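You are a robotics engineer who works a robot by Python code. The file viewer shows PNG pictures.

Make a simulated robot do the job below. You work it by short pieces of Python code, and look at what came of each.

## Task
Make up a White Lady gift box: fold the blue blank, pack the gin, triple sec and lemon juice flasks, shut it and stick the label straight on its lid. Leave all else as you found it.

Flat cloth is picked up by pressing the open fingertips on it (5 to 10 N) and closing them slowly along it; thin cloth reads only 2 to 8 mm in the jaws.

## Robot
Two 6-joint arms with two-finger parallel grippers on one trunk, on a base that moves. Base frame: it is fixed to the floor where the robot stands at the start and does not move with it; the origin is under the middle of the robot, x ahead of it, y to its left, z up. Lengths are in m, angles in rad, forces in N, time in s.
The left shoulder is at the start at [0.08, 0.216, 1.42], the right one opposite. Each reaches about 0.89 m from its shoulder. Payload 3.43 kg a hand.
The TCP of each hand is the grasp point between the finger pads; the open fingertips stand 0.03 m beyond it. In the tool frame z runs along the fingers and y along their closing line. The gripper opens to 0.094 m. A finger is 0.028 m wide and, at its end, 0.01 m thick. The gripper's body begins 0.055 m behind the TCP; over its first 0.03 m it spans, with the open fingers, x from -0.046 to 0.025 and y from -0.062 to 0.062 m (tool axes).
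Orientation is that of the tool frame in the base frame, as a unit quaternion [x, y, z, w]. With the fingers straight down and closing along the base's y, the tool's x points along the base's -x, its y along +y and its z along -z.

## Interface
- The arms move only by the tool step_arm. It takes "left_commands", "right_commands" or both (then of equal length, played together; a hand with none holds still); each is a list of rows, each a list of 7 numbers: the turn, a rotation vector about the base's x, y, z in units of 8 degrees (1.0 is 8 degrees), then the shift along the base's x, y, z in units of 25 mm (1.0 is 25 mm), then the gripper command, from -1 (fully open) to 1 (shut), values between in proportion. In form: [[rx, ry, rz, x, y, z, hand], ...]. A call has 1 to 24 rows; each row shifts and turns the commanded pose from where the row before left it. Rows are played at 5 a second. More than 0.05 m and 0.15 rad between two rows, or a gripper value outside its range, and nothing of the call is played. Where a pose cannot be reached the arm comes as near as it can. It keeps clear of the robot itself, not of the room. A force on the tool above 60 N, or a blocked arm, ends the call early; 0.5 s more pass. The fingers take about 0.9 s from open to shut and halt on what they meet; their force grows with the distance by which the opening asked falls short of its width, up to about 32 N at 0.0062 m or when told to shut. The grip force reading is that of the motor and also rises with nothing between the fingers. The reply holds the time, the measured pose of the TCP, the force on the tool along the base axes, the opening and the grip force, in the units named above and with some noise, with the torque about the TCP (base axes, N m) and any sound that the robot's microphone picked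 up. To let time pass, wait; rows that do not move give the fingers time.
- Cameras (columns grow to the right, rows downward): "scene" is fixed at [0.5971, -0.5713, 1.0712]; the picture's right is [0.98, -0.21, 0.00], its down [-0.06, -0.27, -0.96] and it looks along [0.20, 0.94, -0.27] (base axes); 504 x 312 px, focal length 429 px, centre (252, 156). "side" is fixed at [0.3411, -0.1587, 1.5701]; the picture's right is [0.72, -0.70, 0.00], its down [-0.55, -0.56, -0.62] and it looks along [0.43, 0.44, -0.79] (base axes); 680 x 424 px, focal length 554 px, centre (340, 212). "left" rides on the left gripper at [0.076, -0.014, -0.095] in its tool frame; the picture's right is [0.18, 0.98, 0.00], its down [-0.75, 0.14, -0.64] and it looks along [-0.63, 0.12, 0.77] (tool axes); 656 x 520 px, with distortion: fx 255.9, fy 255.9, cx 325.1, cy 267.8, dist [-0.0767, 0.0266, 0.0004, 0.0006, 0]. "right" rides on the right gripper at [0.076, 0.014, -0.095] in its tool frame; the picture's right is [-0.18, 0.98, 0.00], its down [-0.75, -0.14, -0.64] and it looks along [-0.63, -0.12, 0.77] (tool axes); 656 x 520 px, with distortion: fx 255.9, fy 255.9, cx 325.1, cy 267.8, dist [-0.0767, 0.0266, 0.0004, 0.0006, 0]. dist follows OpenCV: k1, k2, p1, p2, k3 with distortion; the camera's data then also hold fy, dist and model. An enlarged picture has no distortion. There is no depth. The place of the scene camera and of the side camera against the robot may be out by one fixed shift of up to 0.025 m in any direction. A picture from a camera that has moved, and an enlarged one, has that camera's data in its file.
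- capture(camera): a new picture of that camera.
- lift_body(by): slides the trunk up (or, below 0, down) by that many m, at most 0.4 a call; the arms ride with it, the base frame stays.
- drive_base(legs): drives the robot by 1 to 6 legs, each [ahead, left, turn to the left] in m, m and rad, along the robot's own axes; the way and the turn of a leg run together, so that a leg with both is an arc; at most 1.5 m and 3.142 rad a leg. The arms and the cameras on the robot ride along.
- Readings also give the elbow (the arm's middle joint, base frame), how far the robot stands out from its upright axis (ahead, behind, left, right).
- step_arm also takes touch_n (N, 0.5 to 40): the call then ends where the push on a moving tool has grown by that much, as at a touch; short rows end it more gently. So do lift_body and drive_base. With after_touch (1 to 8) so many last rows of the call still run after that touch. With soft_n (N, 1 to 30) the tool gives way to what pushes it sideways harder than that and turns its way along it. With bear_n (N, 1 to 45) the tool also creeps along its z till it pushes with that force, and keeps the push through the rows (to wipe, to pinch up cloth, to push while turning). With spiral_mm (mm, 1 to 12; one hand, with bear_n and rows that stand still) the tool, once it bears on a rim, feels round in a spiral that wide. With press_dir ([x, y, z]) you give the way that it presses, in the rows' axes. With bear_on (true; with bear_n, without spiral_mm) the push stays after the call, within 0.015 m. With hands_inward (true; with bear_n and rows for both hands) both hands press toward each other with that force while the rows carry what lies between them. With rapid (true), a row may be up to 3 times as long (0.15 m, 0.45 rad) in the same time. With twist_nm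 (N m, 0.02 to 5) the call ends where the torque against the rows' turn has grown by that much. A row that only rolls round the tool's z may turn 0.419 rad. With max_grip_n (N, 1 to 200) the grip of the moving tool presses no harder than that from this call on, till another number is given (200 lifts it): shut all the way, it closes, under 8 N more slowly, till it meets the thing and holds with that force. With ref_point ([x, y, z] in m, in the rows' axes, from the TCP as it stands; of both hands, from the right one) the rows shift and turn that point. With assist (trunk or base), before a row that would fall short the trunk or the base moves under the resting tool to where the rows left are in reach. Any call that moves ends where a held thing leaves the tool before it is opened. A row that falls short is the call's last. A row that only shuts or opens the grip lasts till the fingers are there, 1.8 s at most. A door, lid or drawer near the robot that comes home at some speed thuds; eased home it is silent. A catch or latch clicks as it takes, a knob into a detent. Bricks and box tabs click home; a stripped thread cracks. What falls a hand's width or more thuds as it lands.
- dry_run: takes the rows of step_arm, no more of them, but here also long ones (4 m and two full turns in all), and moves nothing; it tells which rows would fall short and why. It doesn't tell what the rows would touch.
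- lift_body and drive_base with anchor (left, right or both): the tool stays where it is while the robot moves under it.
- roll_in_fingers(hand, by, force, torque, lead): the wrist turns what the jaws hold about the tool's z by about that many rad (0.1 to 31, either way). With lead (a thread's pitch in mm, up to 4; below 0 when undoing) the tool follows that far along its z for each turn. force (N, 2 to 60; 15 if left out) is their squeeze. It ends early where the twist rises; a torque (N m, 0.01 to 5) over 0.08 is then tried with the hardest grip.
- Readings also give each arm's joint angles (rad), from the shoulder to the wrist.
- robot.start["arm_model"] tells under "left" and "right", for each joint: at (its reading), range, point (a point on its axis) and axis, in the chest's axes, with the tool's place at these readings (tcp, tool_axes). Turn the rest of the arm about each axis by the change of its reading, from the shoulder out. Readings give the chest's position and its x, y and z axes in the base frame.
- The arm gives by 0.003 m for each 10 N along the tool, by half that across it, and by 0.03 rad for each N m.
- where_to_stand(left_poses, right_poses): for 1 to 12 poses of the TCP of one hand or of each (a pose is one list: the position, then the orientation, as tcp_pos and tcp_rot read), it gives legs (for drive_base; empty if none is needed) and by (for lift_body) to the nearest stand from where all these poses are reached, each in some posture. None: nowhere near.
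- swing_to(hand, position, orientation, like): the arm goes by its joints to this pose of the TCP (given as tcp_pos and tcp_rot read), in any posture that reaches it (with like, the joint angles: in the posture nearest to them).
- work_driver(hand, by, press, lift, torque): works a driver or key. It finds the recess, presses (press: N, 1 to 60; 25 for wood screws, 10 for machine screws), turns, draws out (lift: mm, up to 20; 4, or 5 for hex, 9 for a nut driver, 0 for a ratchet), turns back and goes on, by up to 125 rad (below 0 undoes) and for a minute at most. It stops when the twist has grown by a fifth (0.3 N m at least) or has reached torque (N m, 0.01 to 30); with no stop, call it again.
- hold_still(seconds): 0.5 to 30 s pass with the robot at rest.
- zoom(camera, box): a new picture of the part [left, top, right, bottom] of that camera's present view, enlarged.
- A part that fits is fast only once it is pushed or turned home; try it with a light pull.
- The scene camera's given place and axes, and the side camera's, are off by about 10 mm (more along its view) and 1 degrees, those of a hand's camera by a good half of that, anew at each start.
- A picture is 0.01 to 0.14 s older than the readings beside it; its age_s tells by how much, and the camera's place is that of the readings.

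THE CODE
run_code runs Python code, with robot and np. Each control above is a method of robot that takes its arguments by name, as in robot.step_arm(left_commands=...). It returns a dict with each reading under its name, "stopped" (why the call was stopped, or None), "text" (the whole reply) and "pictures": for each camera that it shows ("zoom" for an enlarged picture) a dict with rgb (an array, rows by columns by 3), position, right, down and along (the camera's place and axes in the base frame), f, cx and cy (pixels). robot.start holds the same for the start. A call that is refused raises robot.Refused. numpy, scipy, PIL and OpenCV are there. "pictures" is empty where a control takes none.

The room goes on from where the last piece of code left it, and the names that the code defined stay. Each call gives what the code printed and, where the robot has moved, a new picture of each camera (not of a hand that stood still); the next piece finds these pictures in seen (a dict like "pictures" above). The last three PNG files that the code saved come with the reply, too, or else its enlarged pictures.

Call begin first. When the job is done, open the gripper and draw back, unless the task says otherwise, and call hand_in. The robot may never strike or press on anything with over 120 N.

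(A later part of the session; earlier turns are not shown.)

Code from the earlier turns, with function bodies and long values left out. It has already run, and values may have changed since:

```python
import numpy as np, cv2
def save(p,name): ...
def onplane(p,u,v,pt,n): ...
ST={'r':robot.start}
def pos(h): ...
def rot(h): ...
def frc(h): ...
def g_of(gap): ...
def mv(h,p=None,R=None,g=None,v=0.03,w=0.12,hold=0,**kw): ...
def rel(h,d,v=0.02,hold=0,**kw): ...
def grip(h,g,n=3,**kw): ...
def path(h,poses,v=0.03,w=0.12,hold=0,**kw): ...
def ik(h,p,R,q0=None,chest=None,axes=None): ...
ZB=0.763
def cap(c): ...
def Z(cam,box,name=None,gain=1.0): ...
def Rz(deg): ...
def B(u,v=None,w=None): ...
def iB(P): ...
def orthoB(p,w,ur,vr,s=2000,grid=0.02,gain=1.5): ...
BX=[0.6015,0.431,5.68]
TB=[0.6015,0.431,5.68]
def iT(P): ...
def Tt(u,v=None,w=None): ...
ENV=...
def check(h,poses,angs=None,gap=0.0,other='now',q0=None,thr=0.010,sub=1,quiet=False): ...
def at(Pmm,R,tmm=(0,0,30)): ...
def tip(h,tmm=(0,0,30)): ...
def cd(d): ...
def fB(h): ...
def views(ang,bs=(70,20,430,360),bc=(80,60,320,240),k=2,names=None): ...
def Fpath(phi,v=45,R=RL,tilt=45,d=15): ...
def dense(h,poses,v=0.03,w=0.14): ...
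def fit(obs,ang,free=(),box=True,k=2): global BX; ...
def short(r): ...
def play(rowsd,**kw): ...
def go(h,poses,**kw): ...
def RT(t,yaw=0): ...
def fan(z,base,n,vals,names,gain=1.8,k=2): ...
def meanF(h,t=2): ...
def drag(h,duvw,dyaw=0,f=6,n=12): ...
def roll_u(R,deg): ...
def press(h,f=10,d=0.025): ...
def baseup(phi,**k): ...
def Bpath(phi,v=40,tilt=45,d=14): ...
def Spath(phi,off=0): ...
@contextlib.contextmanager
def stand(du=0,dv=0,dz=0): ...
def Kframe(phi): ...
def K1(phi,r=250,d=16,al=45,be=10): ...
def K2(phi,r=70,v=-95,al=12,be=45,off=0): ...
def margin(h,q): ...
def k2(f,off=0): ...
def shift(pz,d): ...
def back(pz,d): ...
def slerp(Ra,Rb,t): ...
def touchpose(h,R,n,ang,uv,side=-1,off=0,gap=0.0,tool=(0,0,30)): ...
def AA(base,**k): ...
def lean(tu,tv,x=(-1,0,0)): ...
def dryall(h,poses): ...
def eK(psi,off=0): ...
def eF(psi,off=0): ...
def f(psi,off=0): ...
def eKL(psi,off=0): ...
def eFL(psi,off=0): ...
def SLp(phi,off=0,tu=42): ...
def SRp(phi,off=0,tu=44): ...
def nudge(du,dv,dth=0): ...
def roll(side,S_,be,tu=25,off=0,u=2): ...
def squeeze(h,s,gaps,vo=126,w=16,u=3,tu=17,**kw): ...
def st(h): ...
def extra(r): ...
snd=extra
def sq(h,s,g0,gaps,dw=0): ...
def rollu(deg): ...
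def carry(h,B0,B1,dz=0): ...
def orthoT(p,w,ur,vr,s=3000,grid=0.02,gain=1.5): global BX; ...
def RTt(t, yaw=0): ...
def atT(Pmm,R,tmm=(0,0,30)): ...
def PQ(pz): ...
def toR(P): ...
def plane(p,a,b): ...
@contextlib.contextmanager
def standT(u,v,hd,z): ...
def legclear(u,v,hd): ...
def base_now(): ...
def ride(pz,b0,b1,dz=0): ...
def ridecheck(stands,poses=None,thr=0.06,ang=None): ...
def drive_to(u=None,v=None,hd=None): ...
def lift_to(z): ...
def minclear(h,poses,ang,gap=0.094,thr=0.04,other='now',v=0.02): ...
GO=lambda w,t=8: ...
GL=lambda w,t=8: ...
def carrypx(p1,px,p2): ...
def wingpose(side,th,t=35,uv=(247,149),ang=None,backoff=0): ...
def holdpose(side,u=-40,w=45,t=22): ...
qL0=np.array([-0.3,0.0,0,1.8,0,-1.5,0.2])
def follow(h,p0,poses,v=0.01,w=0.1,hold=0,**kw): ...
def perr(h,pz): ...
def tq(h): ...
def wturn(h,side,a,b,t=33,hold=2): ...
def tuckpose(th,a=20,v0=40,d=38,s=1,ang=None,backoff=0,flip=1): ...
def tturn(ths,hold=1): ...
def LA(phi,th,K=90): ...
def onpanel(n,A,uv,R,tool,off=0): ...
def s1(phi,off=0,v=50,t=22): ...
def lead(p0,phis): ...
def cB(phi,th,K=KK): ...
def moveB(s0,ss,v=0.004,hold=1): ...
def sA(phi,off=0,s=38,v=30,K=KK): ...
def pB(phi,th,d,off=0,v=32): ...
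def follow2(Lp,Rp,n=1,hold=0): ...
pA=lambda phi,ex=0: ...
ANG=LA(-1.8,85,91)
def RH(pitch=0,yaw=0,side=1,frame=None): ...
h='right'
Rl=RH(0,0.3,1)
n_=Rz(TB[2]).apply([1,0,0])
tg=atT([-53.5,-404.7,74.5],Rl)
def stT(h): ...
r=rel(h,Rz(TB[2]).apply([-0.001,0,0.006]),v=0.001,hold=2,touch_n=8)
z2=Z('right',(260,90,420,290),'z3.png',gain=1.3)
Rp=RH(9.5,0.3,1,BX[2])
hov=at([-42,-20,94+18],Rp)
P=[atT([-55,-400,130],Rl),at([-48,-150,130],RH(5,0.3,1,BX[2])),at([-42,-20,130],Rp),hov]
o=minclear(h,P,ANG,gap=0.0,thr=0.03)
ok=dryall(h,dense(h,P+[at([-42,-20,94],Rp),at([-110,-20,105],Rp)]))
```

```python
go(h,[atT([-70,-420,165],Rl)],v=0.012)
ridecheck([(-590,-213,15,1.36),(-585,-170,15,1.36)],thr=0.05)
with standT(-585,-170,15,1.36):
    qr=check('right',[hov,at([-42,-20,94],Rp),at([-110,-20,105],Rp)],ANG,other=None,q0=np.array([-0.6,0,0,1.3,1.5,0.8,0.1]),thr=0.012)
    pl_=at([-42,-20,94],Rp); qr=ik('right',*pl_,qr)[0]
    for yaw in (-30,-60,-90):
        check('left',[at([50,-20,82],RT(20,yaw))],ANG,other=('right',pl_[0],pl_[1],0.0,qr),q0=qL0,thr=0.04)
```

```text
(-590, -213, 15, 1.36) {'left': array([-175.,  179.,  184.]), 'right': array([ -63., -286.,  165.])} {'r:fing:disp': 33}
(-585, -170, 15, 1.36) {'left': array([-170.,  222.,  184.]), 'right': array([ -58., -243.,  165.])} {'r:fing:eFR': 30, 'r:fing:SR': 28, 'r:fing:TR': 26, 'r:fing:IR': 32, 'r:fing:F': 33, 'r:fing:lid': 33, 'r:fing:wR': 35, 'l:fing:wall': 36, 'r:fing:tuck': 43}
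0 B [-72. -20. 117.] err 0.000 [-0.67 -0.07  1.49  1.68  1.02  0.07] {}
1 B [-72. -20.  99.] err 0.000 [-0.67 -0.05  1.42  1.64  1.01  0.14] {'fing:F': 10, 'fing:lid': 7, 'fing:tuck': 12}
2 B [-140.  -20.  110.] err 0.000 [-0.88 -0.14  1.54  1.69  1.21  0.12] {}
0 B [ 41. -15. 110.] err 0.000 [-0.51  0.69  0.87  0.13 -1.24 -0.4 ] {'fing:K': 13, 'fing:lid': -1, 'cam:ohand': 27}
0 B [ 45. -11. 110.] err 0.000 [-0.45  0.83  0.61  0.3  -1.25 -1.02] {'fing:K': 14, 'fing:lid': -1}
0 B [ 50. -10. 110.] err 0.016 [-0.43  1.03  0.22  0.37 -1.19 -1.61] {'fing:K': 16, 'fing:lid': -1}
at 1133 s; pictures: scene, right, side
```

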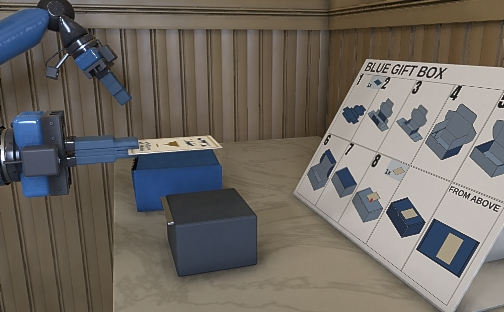

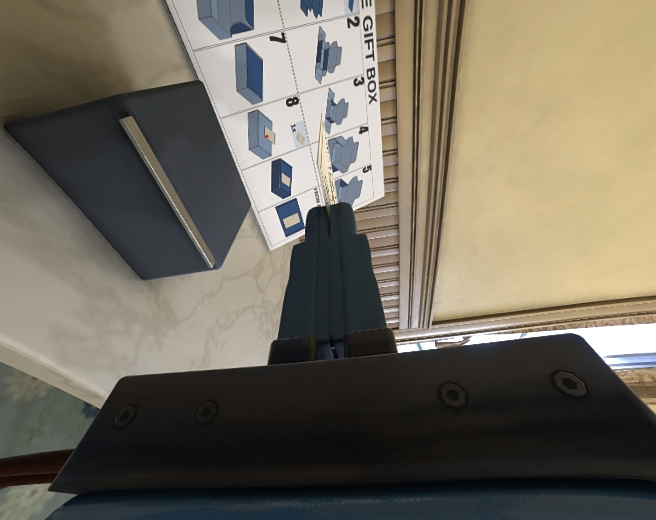

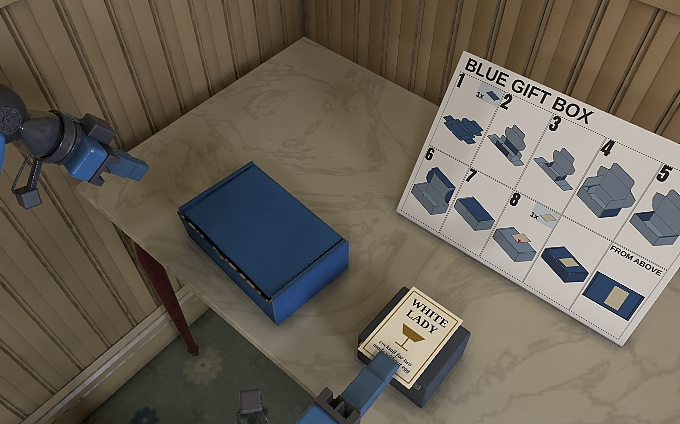

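```python
P=[(pos('left')+Rz(TB[2]).apply([0.01,-0.06,0.02]),rot('left'))]; assert dryall('left',dense('left',P)); go('left',P)
drive_to(hd=15); drive_to(-580,-170)
P=[at([-48,-120,150],RH(5,0.3,1,BX[2])),at([-42,-20,135],Rp),hov]
o=minclear(h,P,ANG,gap=0.0,thr=0.03); ok=dryall(h,dense(h,P+[at([-42,-20,94],Rp),at([-100,-20,103],Rp),at([-100,-80,150],Rp)]))
if ok and all(v[0]>15 for k,v in o.items() if ':o' in k):
    go(h,P,v=0.015,w=0.05,hold=3); st(h); print(perr(h,hov))
    zs_=Z('side',(190,170,350,320)); save(cv2.resize(zs_['rgb'],None,fx=2,fy=2,interpolation=cv2.INTER_CUBIC),'z1.png')
    zc_=Z('scene',(115,115,235,190)); save(cv2.resize(zc_['rgb'],None,fx=2,fy=2,interpolation=cv2.INTER_CUBIC),'z2.png')
```

```text
every row is in reach
base [-592.9 -212.3   15.4] None []
base [-575.4 -167.7   15.2] None []
maxerr 0.0000 {'fing:F': (27, 11), 'fing:lid': (25, 11), 'fing:tuck': (30, 11)}
right hand would fall short: row 1 (row 1: the arm can't take that pose from this posture; short by 0.011 m and 0.105 rad; another posture of the arm reaches the last pose; with assist the robot looks for a place from which the rows are in reach)
at 1137 s; pictures: scene, right, left, side
```

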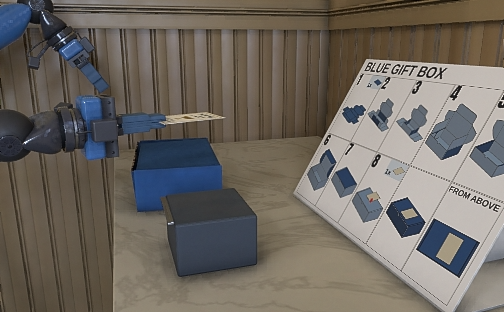

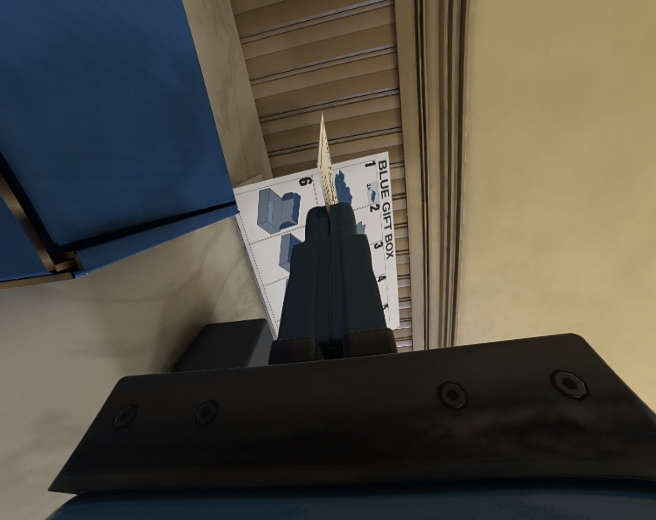

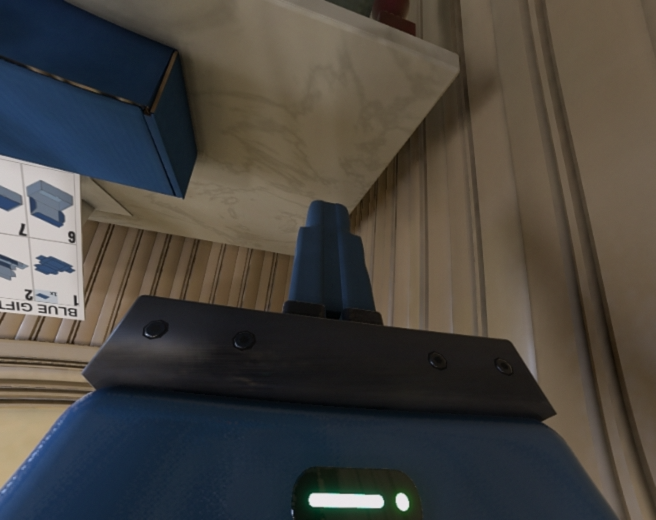

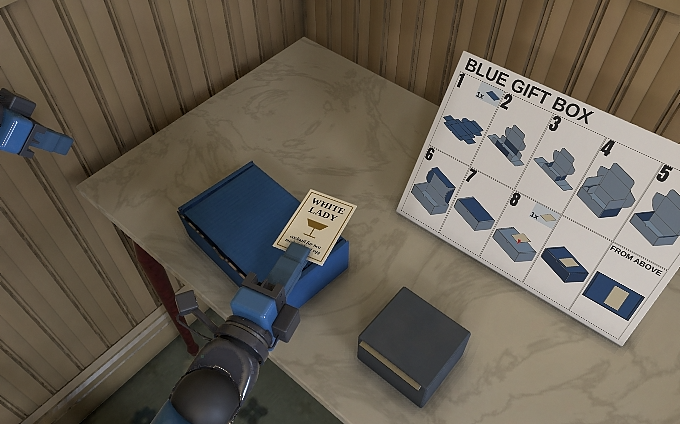

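```python
import inspect
r=ST['r']
print(r['right_joint angles'], pos('right'), rot('right').as_matrix().round(3))
print(tip('right'), tip('left'))
ps=cap('side'); pc=cap('scene'); pr=cap('right')
from PIL import Image
Image.fromarray(ps['rgb']).resize((1360,848)).save('a_side.png')
Image.fromarray(pc['rgb']).resize((1008,624)).save('a_scene.png')
Image.fromarray(pr['rgb']).save('a_right.png')
print(Rp.as_matrix().round(3), hov)
```

```text
[-0.037, -0.386, 0.0, 1.81, 0.239, 0.152, 1.335] [0.5755 0.1871 0.9292] [[-0.358 -0.     0.934]
 [ 0.934  0.002  0.358]
 [-0.002  1.    -0.   ]]
[ -21.6119 -130.7199  166.1891] [-161.3866  262.5584  180.2468]
[[-0.007  0.165  0.986]
 [ 1.     0.001  0.007]
 [-0.     0.986 -0.165]] (array([0.5534, 0.3083, 0.88  ]), Rotation.from_matrix(array([[-0.0066,  0.165 ,  0.9863],
                            [ 1.    ,  0.0011,  0.0065],
                            [-0.    ,  0.9863, -0.165 ]])))
at 1137 s; pictures: a_side.png, a_scene.png, a_right.png
```

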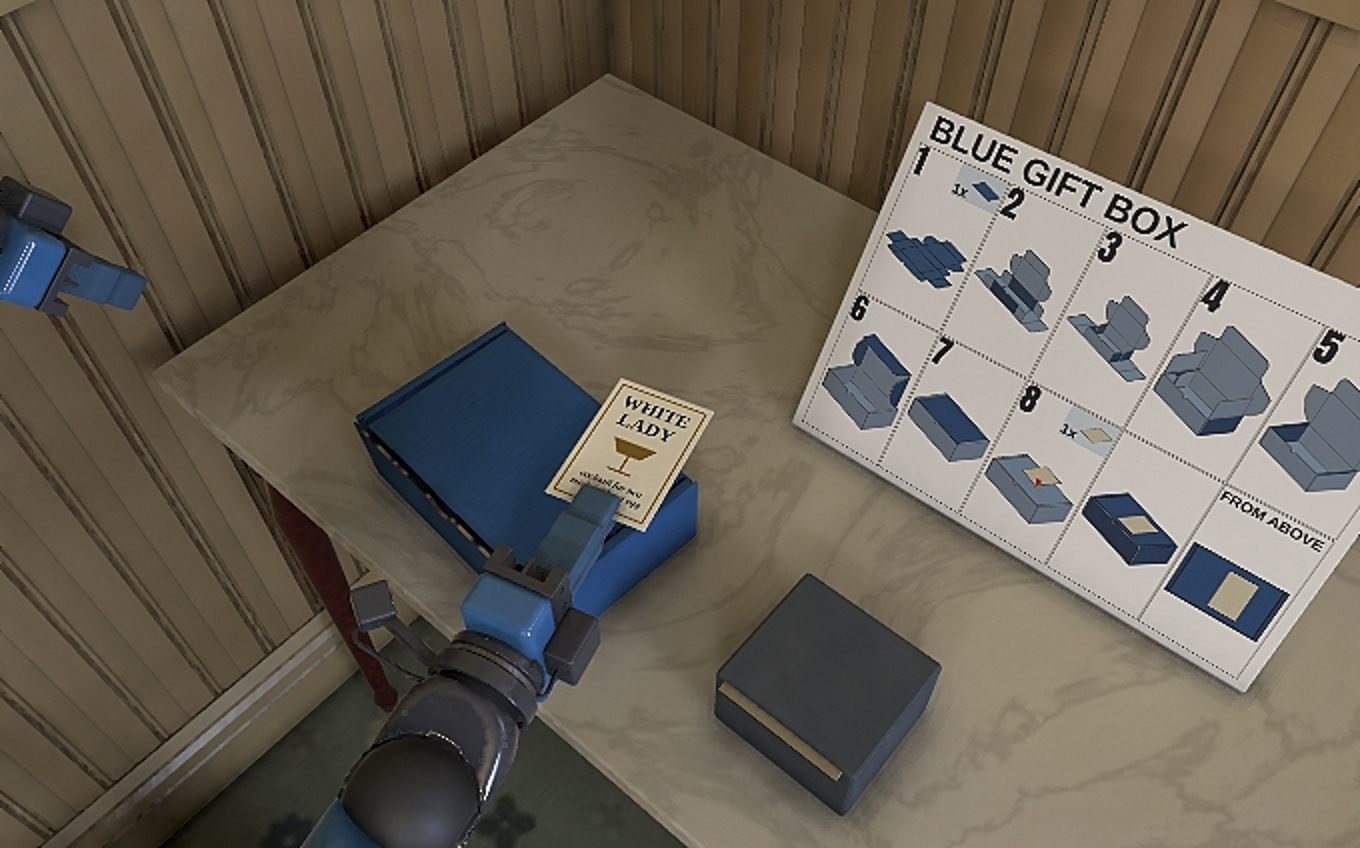

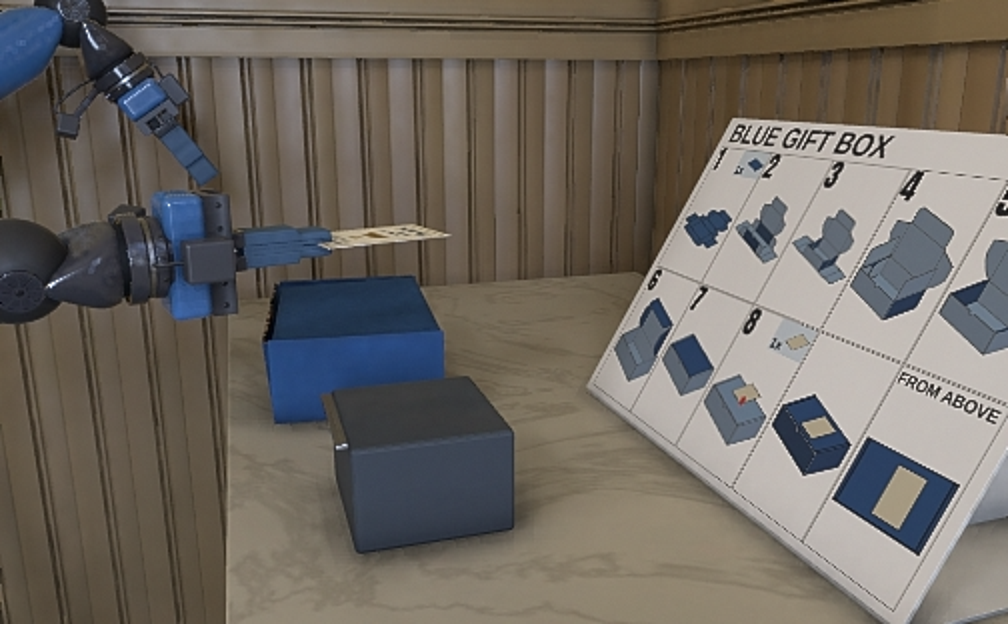

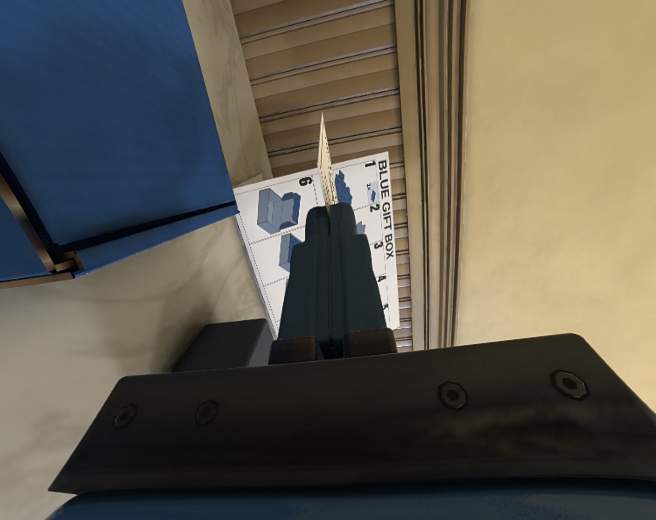

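```python
h='right'
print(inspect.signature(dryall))
cands={
 'A':[at([-25,-90,160],rot(h)), at([-35,-50,150],RH(3,10,1,BX[2])), at([-42,-20,135],Rp), hov],
 'B':[at([-25,-130,150],rot(h)), at([-42,-20,135],Rp), hov],
 'C':[at([-42,-20,135],Rp), hov],
 'D':[at([-25,-120,160],RH(0,12,1,BX[2])), at([-42,-20,135],Rp), hov],
}
for k,P in cands.items():
    print('=====',k)
    q=r['right_joint angles']
    for i,pz in enumerate(dense(h,P,v=0.02,w=0.08)):
        q,e=ik(h,*pz,q); print(i,np.round(q,2),round(e,4))
    try: print(dryall(h,P))
    except Exception as e: print('ERR',e)
```

```text
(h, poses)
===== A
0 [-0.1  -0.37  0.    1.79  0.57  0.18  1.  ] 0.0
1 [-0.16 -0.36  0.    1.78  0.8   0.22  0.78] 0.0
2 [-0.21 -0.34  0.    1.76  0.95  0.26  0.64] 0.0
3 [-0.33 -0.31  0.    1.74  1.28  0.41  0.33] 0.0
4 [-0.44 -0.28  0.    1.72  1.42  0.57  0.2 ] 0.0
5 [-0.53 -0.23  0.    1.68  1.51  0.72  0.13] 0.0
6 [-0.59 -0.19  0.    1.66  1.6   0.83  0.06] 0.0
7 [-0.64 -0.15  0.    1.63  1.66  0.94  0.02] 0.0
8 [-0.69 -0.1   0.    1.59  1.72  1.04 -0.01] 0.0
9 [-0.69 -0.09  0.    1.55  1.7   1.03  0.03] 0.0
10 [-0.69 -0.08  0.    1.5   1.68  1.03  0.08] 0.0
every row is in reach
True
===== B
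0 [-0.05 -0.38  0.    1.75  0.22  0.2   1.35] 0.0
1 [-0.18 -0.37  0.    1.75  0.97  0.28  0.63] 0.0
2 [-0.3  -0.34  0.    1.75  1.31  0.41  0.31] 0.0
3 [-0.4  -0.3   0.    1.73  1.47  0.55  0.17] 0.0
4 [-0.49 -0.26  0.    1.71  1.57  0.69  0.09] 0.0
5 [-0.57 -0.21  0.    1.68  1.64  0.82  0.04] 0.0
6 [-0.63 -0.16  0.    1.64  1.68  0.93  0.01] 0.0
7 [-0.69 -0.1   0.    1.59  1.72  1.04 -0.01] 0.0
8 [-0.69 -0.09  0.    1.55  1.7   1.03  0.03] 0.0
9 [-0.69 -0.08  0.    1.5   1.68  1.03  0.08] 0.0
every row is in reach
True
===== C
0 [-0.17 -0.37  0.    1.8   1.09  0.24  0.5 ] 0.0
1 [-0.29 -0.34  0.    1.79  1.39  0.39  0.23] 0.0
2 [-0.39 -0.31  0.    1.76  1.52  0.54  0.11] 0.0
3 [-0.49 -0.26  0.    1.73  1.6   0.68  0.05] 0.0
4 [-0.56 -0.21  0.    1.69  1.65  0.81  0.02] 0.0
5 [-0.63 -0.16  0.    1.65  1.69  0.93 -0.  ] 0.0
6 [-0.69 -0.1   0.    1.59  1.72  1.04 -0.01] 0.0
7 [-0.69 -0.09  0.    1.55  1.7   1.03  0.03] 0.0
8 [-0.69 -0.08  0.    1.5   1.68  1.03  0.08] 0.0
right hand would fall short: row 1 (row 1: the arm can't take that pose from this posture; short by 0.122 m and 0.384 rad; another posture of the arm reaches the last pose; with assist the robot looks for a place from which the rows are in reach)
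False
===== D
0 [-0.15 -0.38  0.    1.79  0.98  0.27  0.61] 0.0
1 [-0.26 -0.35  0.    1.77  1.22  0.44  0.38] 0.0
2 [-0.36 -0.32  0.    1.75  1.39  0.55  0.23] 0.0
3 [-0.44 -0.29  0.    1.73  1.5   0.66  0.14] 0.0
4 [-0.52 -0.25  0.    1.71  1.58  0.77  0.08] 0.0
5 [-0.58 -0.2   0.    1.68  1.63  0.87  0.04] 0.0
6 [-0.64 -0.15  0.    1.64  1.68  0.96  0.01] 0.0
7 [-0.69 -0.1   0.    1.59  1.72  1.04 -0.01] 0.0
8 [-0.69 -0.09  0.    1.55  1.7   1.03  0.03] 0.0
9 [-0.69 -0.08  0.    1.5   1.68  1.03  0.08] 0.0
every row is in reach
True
at 1137 s; pictures: scene, side
```

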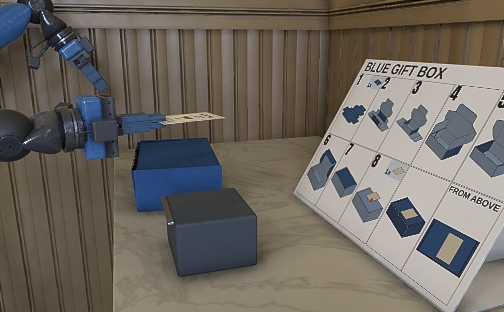

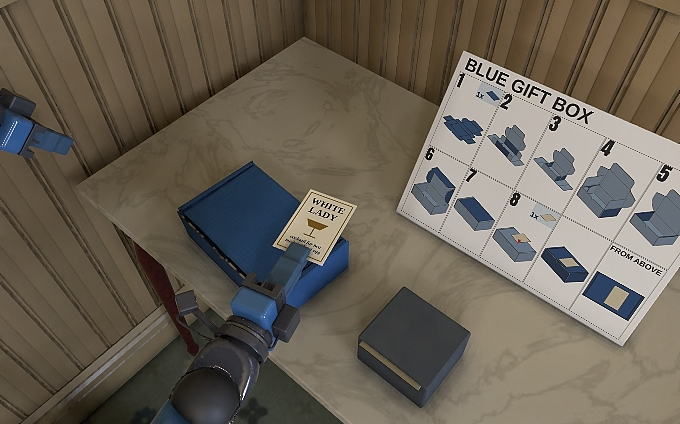

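```python
P=cands['A']
o=minclear(h,P,ANG,gap=0.002,thr=0.04)
if all(v[0]>8 for v in o.values()):
    res=path(h,P[:3],v=0.012,w=0.05,hold=1)
    st(h); print(ST['r']['right_joint angles'])
z=Z('side',(540,235,680,345),'z_board.png',1.2)
```

```text
maxerr 0.0000 {'body:F': (38, 3), 'body:eFR': (40, 3), 'fing:F': (26, 10), 'fing:lid': (24, 10), 'fing:tuck': (29, 10)}
gap 0.0 gf 29.8 [-41.2 -21.3 135.5] [ 1.1  0.5 -0.4] other [-0.  -0.2  0. ] []
[-0.684, -0.096, 0.0, 1.592, 1.719, 1.033, -0.007]
at 1141 s; pictures: scene, right, left, side, z_board.png
```

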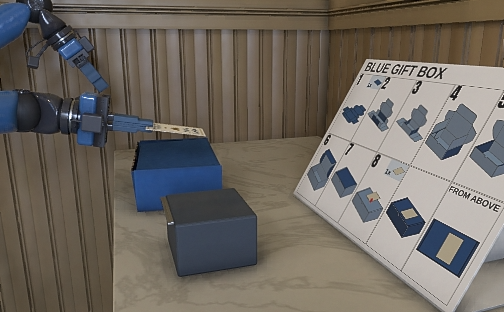

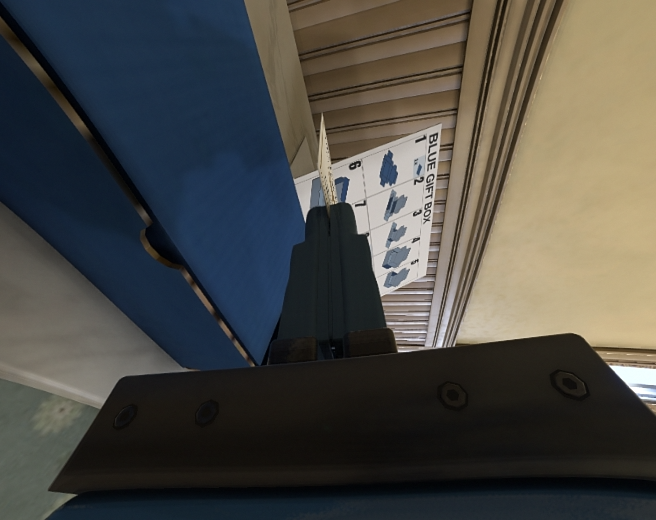

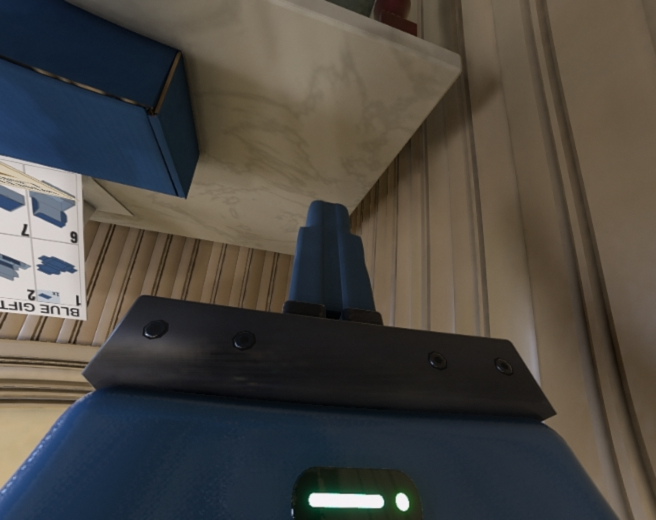

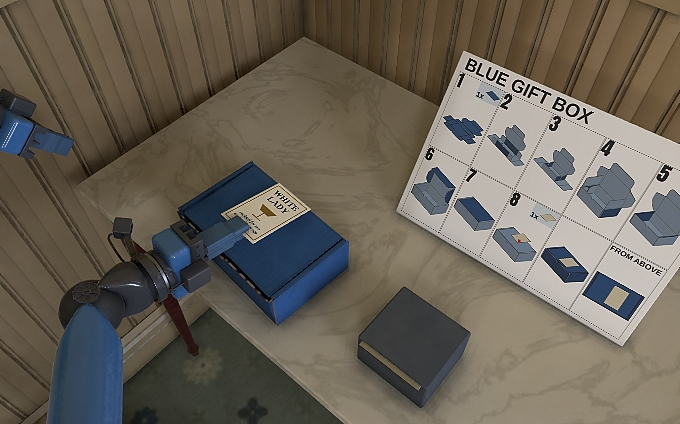

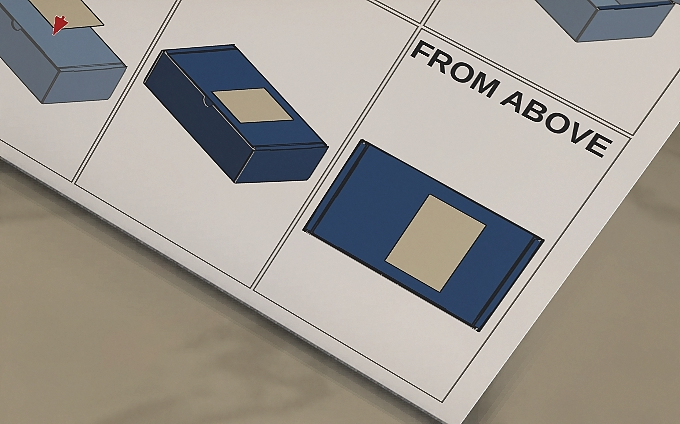

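```python
import cv2
src=np.float32([[362,140],[544,240],[480,331],[303,230]])
Hh=cv2.getPerspectiveTransform(src,np.float32([[-1,1],[1,1],[1,-1],[-1,-1]]))
lab=cv2.perspectiveTransform(np.float32([[[430,194],[485,224],[440,292],[385,261]]]),Hh)[0]
print(lab, lab.mean(0))
res=path(h,[hov],v=0.008,w=0.05,hold=2); st(h)
z1=Z('side',(170,150,360,330),'z_side.png',1.4)
z2=Z('scene',(115,105,245,200),'z_scene.png',1.4)
print(type(z1), z1.keys() if hasattr(z1,'keys') else None)
```

```text
[[-0.1477  0.7356]
 [ 0.4542  0.7415]
 [ 0.4694 -0.7403]
 [-0.1457 -0.7441]] [ 0.1575 -0.0018]
gap 0.0 gf 30.1 [-42.9 -20.7 111. ] [ 0.6 -0.4  0.5] other [-0.7  0.7  0. ] []
<class 'dict'> dict_keys(['position', 'right', 'down', 'along', 'f', 'cx', 'cy', 'age_s', 'rgb'])
at 1142 s; pictures: scene, right, side, z_side.png, z_scene.png
```

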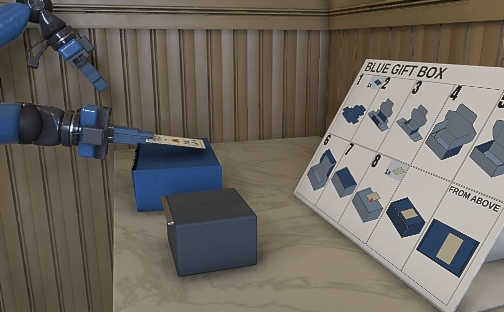

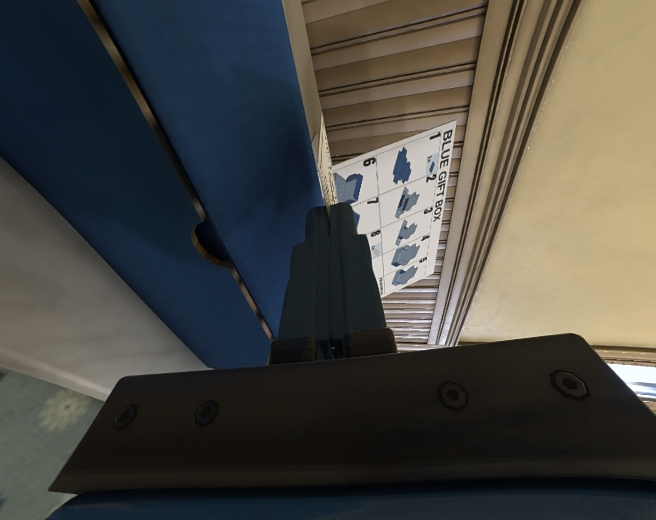

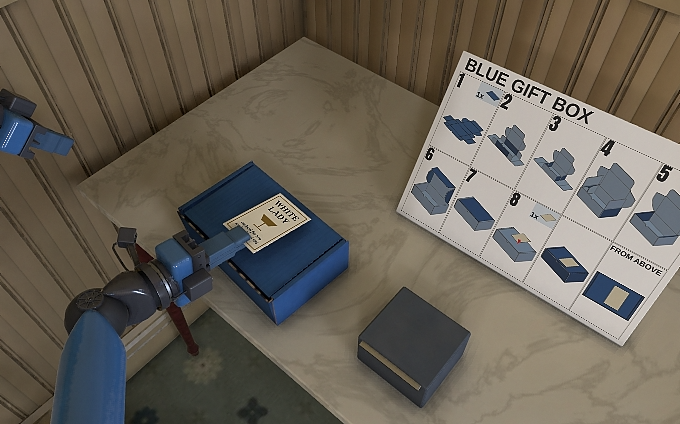

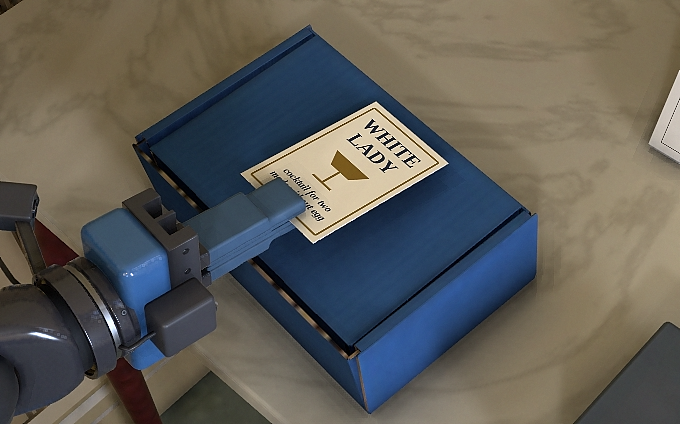

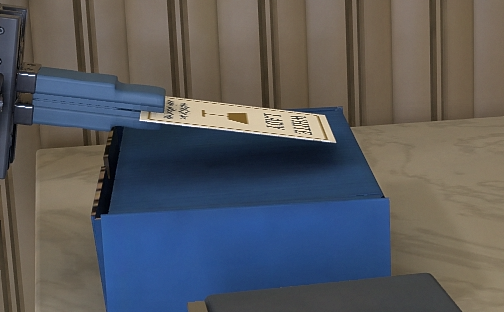

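```python
def rayc(p,x,y):
    d=np.array(p['along'])+np.array(p['right'])*(x-p['cx'])/p['f']+np.array(p['down'])*(y-p['cy'])/p['f']
    return np.array(p['position']), d/np.linalg.norm(d)
def hitp(p,xy,P0,n):
    o,d=rayc(p,*xy); t=np.dot(P0-o,n)/np.dot(d,n); return o+t*d
def tri2(pa,a,pb,b):
    o1,d1=rayc(pa,*a); o2,d2=rayc(pb,*b)
    t=np.linalg.lstsq(np.c_[d1,-d2],o2-o1,rcond=None)[0]
    return (o1+t[0]*d1+o2+t[1]*d2)/2, np.linalg.norm(o1+t[0]*d1-o2-t[1]*d2)
print(z1['position'],z2['position'])
for nm,a,b in [('lab FR',(448,164),(337,143)),('lab NR',(313,243),(141,119)),('lab FL',(376,101),(325,115)),('box KR',(537,215),(389,199)),('box FR',(360,355),(101,216)),('box KL',(309,25),(342,107))]:
    P_,e=tri2(z1,a,z2,b); print(nm,(iB(P_)*1000).round(1),round(e*1000,1))
for nm,a in [('KL',(309,25)),('KR',(537,215)),('FR',(360,355)),('FL',(134,139))]:
    print(nm,(iB(hitp(z1,a,np.array([0,0,ZB+0.080]),np.array([0,0,1.])))*1000).round(1))
Rm=rot(h).as_matrix(); tp=pos(h)+Rm[:,2]*0.03
n=Rm[:,1]*np.cos(np.radians(1.3))-Rm[:,2]*np.sin(np.radians(1.3))
for nm,a in [('FL',(376,101)),('FR',(448,164)),('NR',(313,243)),('NL',(241,173))]:
    print('lab',nm,(iB(hitp(z1,a,tp,n))*1000).round(1))
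```

```text
[ 0.3437 -0.1526  1.5537] [ 0.6068 -0.5486  1.0631]
lab FR [ 57.  -59.4  95.3] 1.5
lab NR [-55.5 -59.2 115.8] 1.1
lab FL [57.5 16.9 95.7] 0.4
box KR [  79.5 -122.2   77.2] 1.2
box FR [ -75.9 -122.4   78.1] 1.8
box KL [ 79.3 123.8  76.6] 0.3
KL [ 77.4 120.8  80. ]
KR [  77.4 -123.7   80. ]
FR [ -75.5 -123.1   80. ]
FL [-79.2 119.6  80. ]
lab FL [57.  16.3 96.4]
lab FR [ 55.5 -60.5  96.8]
lab NR [-55.2 -57.6 112.9]
lab NL [-54.3  19.  112.6]
at 1142 s; pictures: none, as the robot has not moved
```

```python
res=path(h,[at([-42,-20,104],Rp)],v=0.004,w=0.05,hold=2); st(h)
z1=Z('side',(205,185,325,260),'z_side.png',1.4)
z2=Z('scene',(140,120,224,172),'z_scene.png',1.4)
z3=Z('side',(170,150,360,330),'z_side2.png',1.4)
```

```text
gap 0.0 gf 30.1 [-42.4 -18.3 105. ] [-0.5 -0.7 -0.7] other [ 0.9 -0.   0.2] []
at 1143 s; pictures: scene, right, side, z_side.png, z_scene.png, z_side2.png
```

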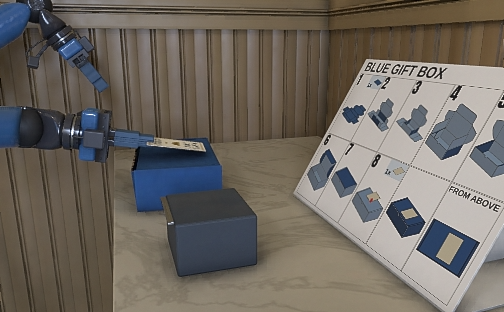

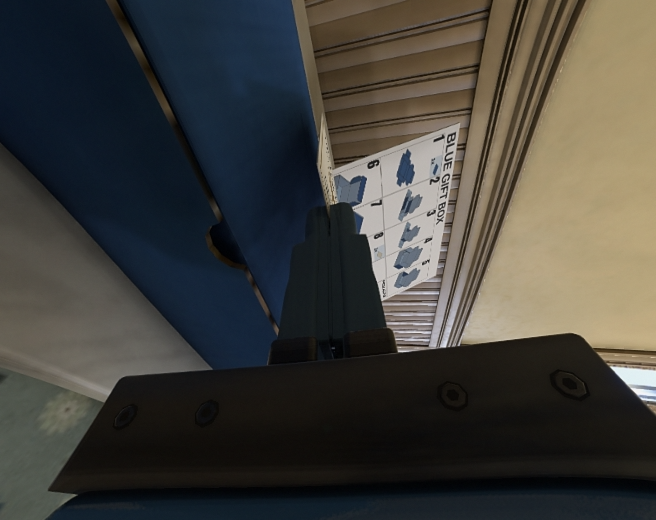

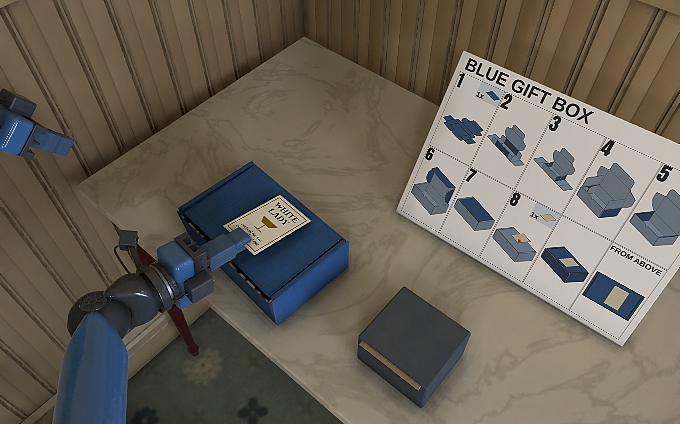

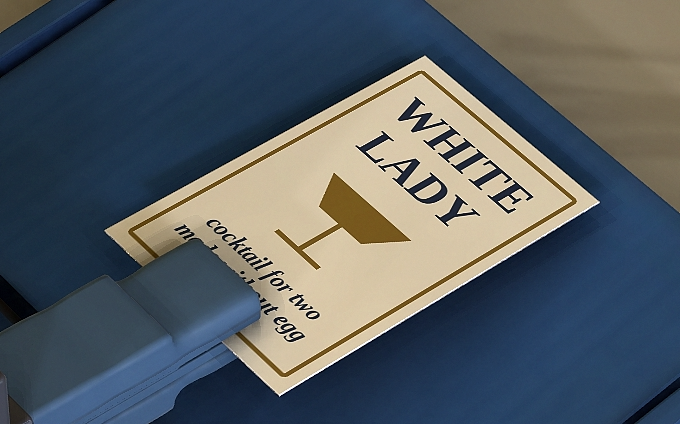

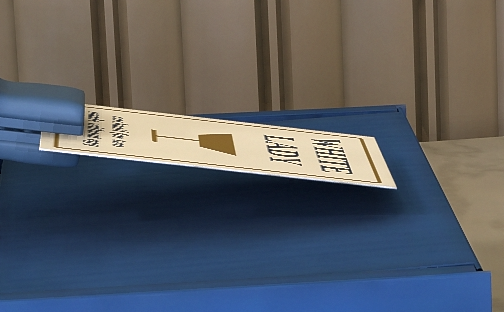

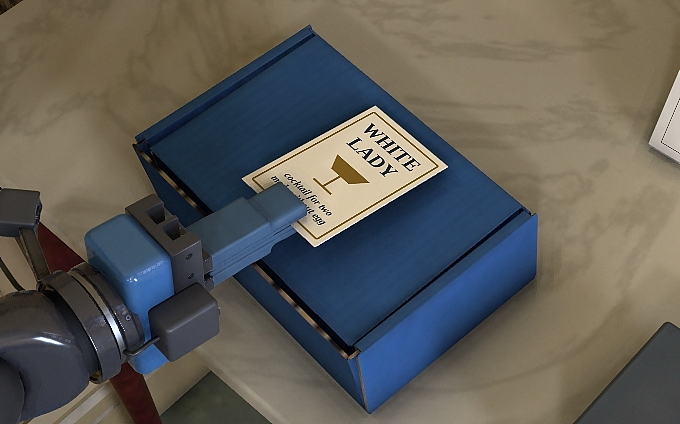

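```python
from scipy.optimize import least_squares
from scipy.spatial.transform import Rotation as Ro
def pj(p,P):
    d=np.array(P)-np.array(p['position']); z=d@np.array(p['along'])
    return np.array([p['cx']+p['f']*(d@np.array(p['right']))/z, p['cy']+p['f']*(d@np.array(p['down']))/z])
def fitlab(obs):
    def corners(x):
        R=Ro.from_euler('ZYX',x[3:6],degrees=True); L,W=x[6],x[7]
        return {k:B(*( (x[:3]+R.apply([a*L/2,b*W/2,0]))/1000)) for k,(a,b) in dict(FL=(1,1),FR=(1,-1),NR=(-1,-1),NL=(-1,1)).items()}
    def f(x):
        c=corners(x); return np.concatenate([pj(p,c[k])-np.array(xy) for p,k,xy in obs])
    s=least_squares(f,[0,-20,95,0,9,0,114,76]); print('c',s.x[:3].round(1),'ypr',s.x[3:6].round(2),'LW',s.x[6:].round(1),'res',s.fun.round(1))
    for k,v in corners(s.x).items(): print(k,(iB(v)*1000).round(1))
    return s.x
obs=[(z1,'FL',(425,55.5)),(z1,'FR',(600,202.5)),(z1,'NR',(279,395.5)),(z1,'NL',(104,230.5)),(z2,'FL',(374.5,137)),(z2,'FR',(397,189)),(z2,'NR',(39,150))]
fitlab(obs)
# lid back edge in z1
for a in [(425,0),(550,104),(680,212)]:
    print((iB(hitp(z1,a,np.array([0,0,ZB+0.079]),np.array([0,0,1.])))*1000).round(1))
print(rot(h).as_matrix().round(4))
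o=orthoB(z3,0.079,(-0.1,0.1),(-0.15,0.15),s=4000)
print(type(o))
```

```text
c [  1.4 -19.8  98.7] ypr [ 0.21  9.68 -0.06] LW [114.6  76.3] res [ 0.5 -0.3  0.4 -0.7 -0.   0.2 -0.1 -0.2 -0.8  0.4 -0.6  0.4  0.1  0. ]
FL [57.7 18.5 89.1]
FR [ 58.  -57.7  89.1]
NR [-55.  -58.1 108.4]
NL [-55.2  18.1 108.3]
[76.6 42.6 79. ]
[ 76.7 -14.3  79. ]
[ 76.8 -70.2  79. ]
[[-0.0092  0.1664  0.986 ]
 [ 1.      0.0037  0.0087]
 [-0.0022  0.9861 -0.1664]]
<class 'numpy.ndarray'>
at 1143 s; pictures: none, as the robot has not moved
```

```python
print(ST['r']['left_joint angles']); print(rot('left').as_matrix().round(2))
for t,y in [(20,-60),(20,-75),(20,-90),(15,-75),(25,-75)]:
    R_=RT(t,y); print('==',t,y,R_.as_matrix().round(2).tolist())
    P=[at([-60,150,190],RT(25,(y-30)/2)),at([57,-28,150],R_),at([57,-28,100],R_),at([57,-28,88],R_)]
    minclear('left',P,ANG,gap=0.002,thr=0.05)
    print(dryall('left',P))
```

```text
[0.045, -0.021, 0.0, 2.155, 0.122, -1.539, -0.19]
[[-0.81 -0.19  0.56]
 [-0.15  0.98  0.11]
 [-0.57  0.   -0.82]]
== 20 -60 [[-0.47, 0.87, 0.17], [0.81, 0.5, -0.3], [-0.34, 0.0, -0.94]]
maxerr 0.0000 {'fing:lid': (3, 24), 'fing:K': (14, 24), 'body:ohand': (43, 24)}
every row is in reach
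True
== 20 -75 [[-0.24, 0.97, 0.09], [0.91, 0.26, -0.33], [-0.34, 0.0, -0.94]]
maxerr 0.0030 {'fing:lid': (3, 26), 'fing:K': (13, 26), 'body:ohand': (50, 26)}
left hand would fall short: row 4 (row 4: the arm is stretched; short by 0.005 m and 0.0 rad; the last pose is in reach with the trunk moved by -0.05 m; with assist the robot looks for a place from which the rows are in reach)
False
== 20 -90 [[-0.0, 1.0, 0.0], [0.94, 0.0, -0.34], [-0.34, -0.0, -0.94]]
maxerr 0.0167 {'fing:lid': (3, 28), 'fing:K': (10, 28)}
left hand would fall short: row 3, 4 (row 3: the arm is stretched; short by 0.041 m and 0.0 rad; the last pose is in reach with the trunk moved by -0.1 m; with assist the robot looks for a place from which the rows are in reach)
False
== 15 -75 [[-0.25, 0.97, 0.07], [0.93, 0.26, -0.25], [-0.26, 0.0, -0.97]]
maxerr 0.0058 {'fing:lid': (4, 27), 'fing:K': (13, 27)}
left hand would fall short: row 3, 4 (row 3: the arm is stretched; short by 0.003 m and 0.0 rad; the last pose is in reach with the trunk moved by -0.05 m; with assist the robot looks for a place from which the rows are in reach)
False
== 25 -75 [[-0.24, 0.97, 0.11], [0.88, 0.26, -0.41], [-0.42, 0.0, -0.91]]
maxerr 0.0013 {'fing:lid': (2, 26), 'fing:K': (12, 26), 'body:ohand': (47, 26)}
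every row is in reach
True
at 1143 s; pictures: scene, side
```

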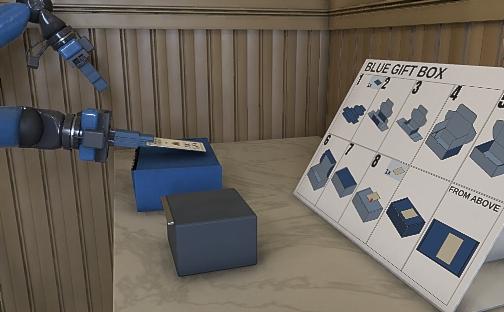

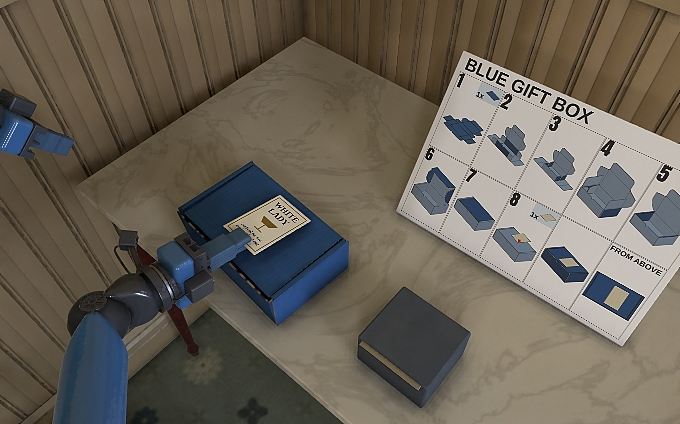

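```python
Rpin=RT(22,-58)
P=[at([-60,150,190],RT(25,-44)),at([61,-25,150],Rpin),at([61,-25,118],Rpin),at([61,-25,84],Rpin)]
o=minclear('left',P[:3],ANG,gap=0.002,thr=0.05)
ok=dryall('left',P)
if ok and all(v[0]>10 for v in o.values()):
    path('left',P[:3],v=0.015,w=0.08,hold=2); st('left'); st('right'); print(ST['r']['left_joint angles'])
    z2=Z('scene',(120,95,240,170),'z_scene.png',1.4)
```

```text
maxerr 0.0000 {'fing:lid': (33, 22), 'fing:K': (37, 22)}
every row is in reach
gap 0.0001 gf 22.1 [ 60.2 -25.  116.1] [ 0.8 -0.2 -0.5] other [-0.9 -0.1  0.4] []
gap 0.0 gf 30.1 [-42.3 -18.4 104.9] [-0.9 -0.1  0.4] other [ 0.8 -0.2 -0.5] []
[-0.459, 0.782, 0.0, 0.801, 0.304, -1.349, -0.946]
at 1151 s; pictures: scene, left, side, z_scene.png
```

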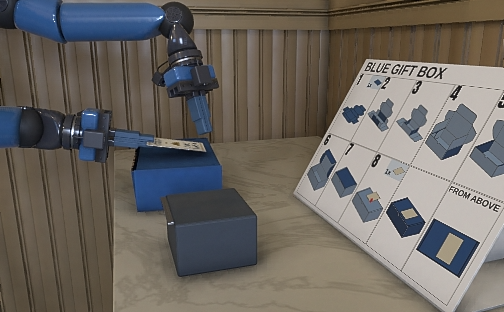

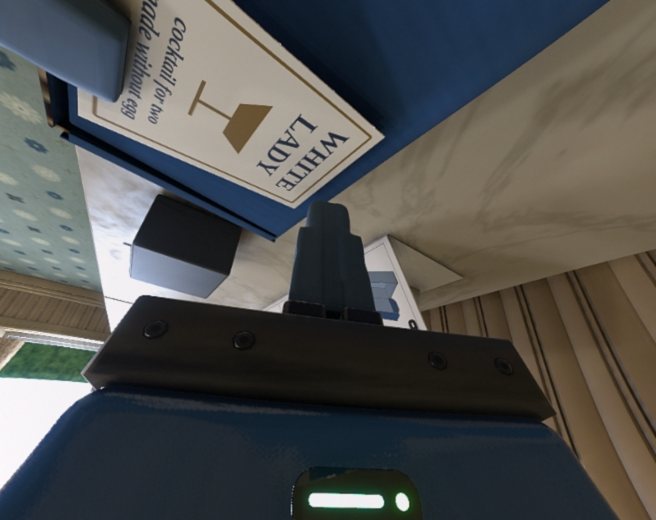

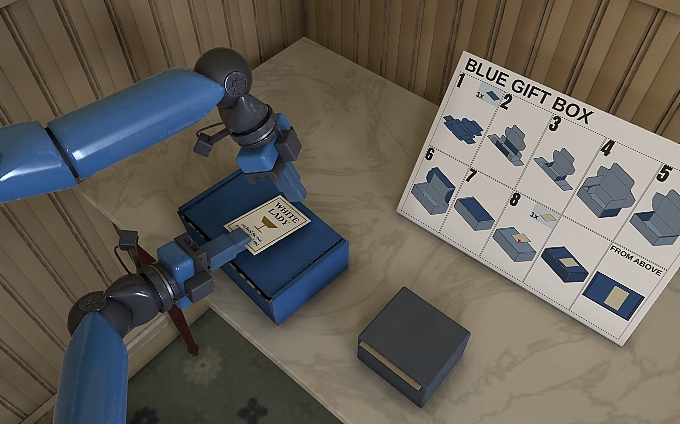

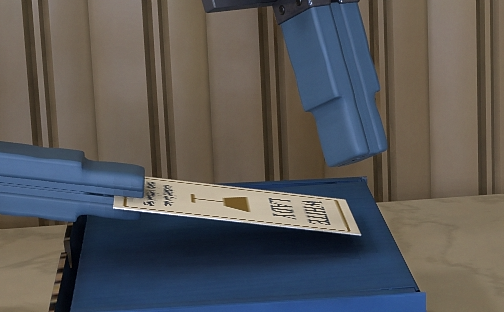

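```python
r=rel('right',[0,0,-0.009],v=0.0012,hold=3,touch_n=2.5); print(r['stopped']); st('right')
z1=Z('side',(205,185,325,260),'z_side.png',1.4)
z2=Z('scene',(140,120,224,172),'z_scene.png',1.6)
z4=Z('right',(280,90,380,230),'z_r.png',1.6)
```

```text
None
gap 0.0 gf 29.6 [-41.8 -18.9  96.6] [0.3 0.1 0.7] other [ 0.4 -0.1 -0.4] []
at 1153 s; pictures: scene, right, side, z_side.png, z_scene.png, z_r.png
```

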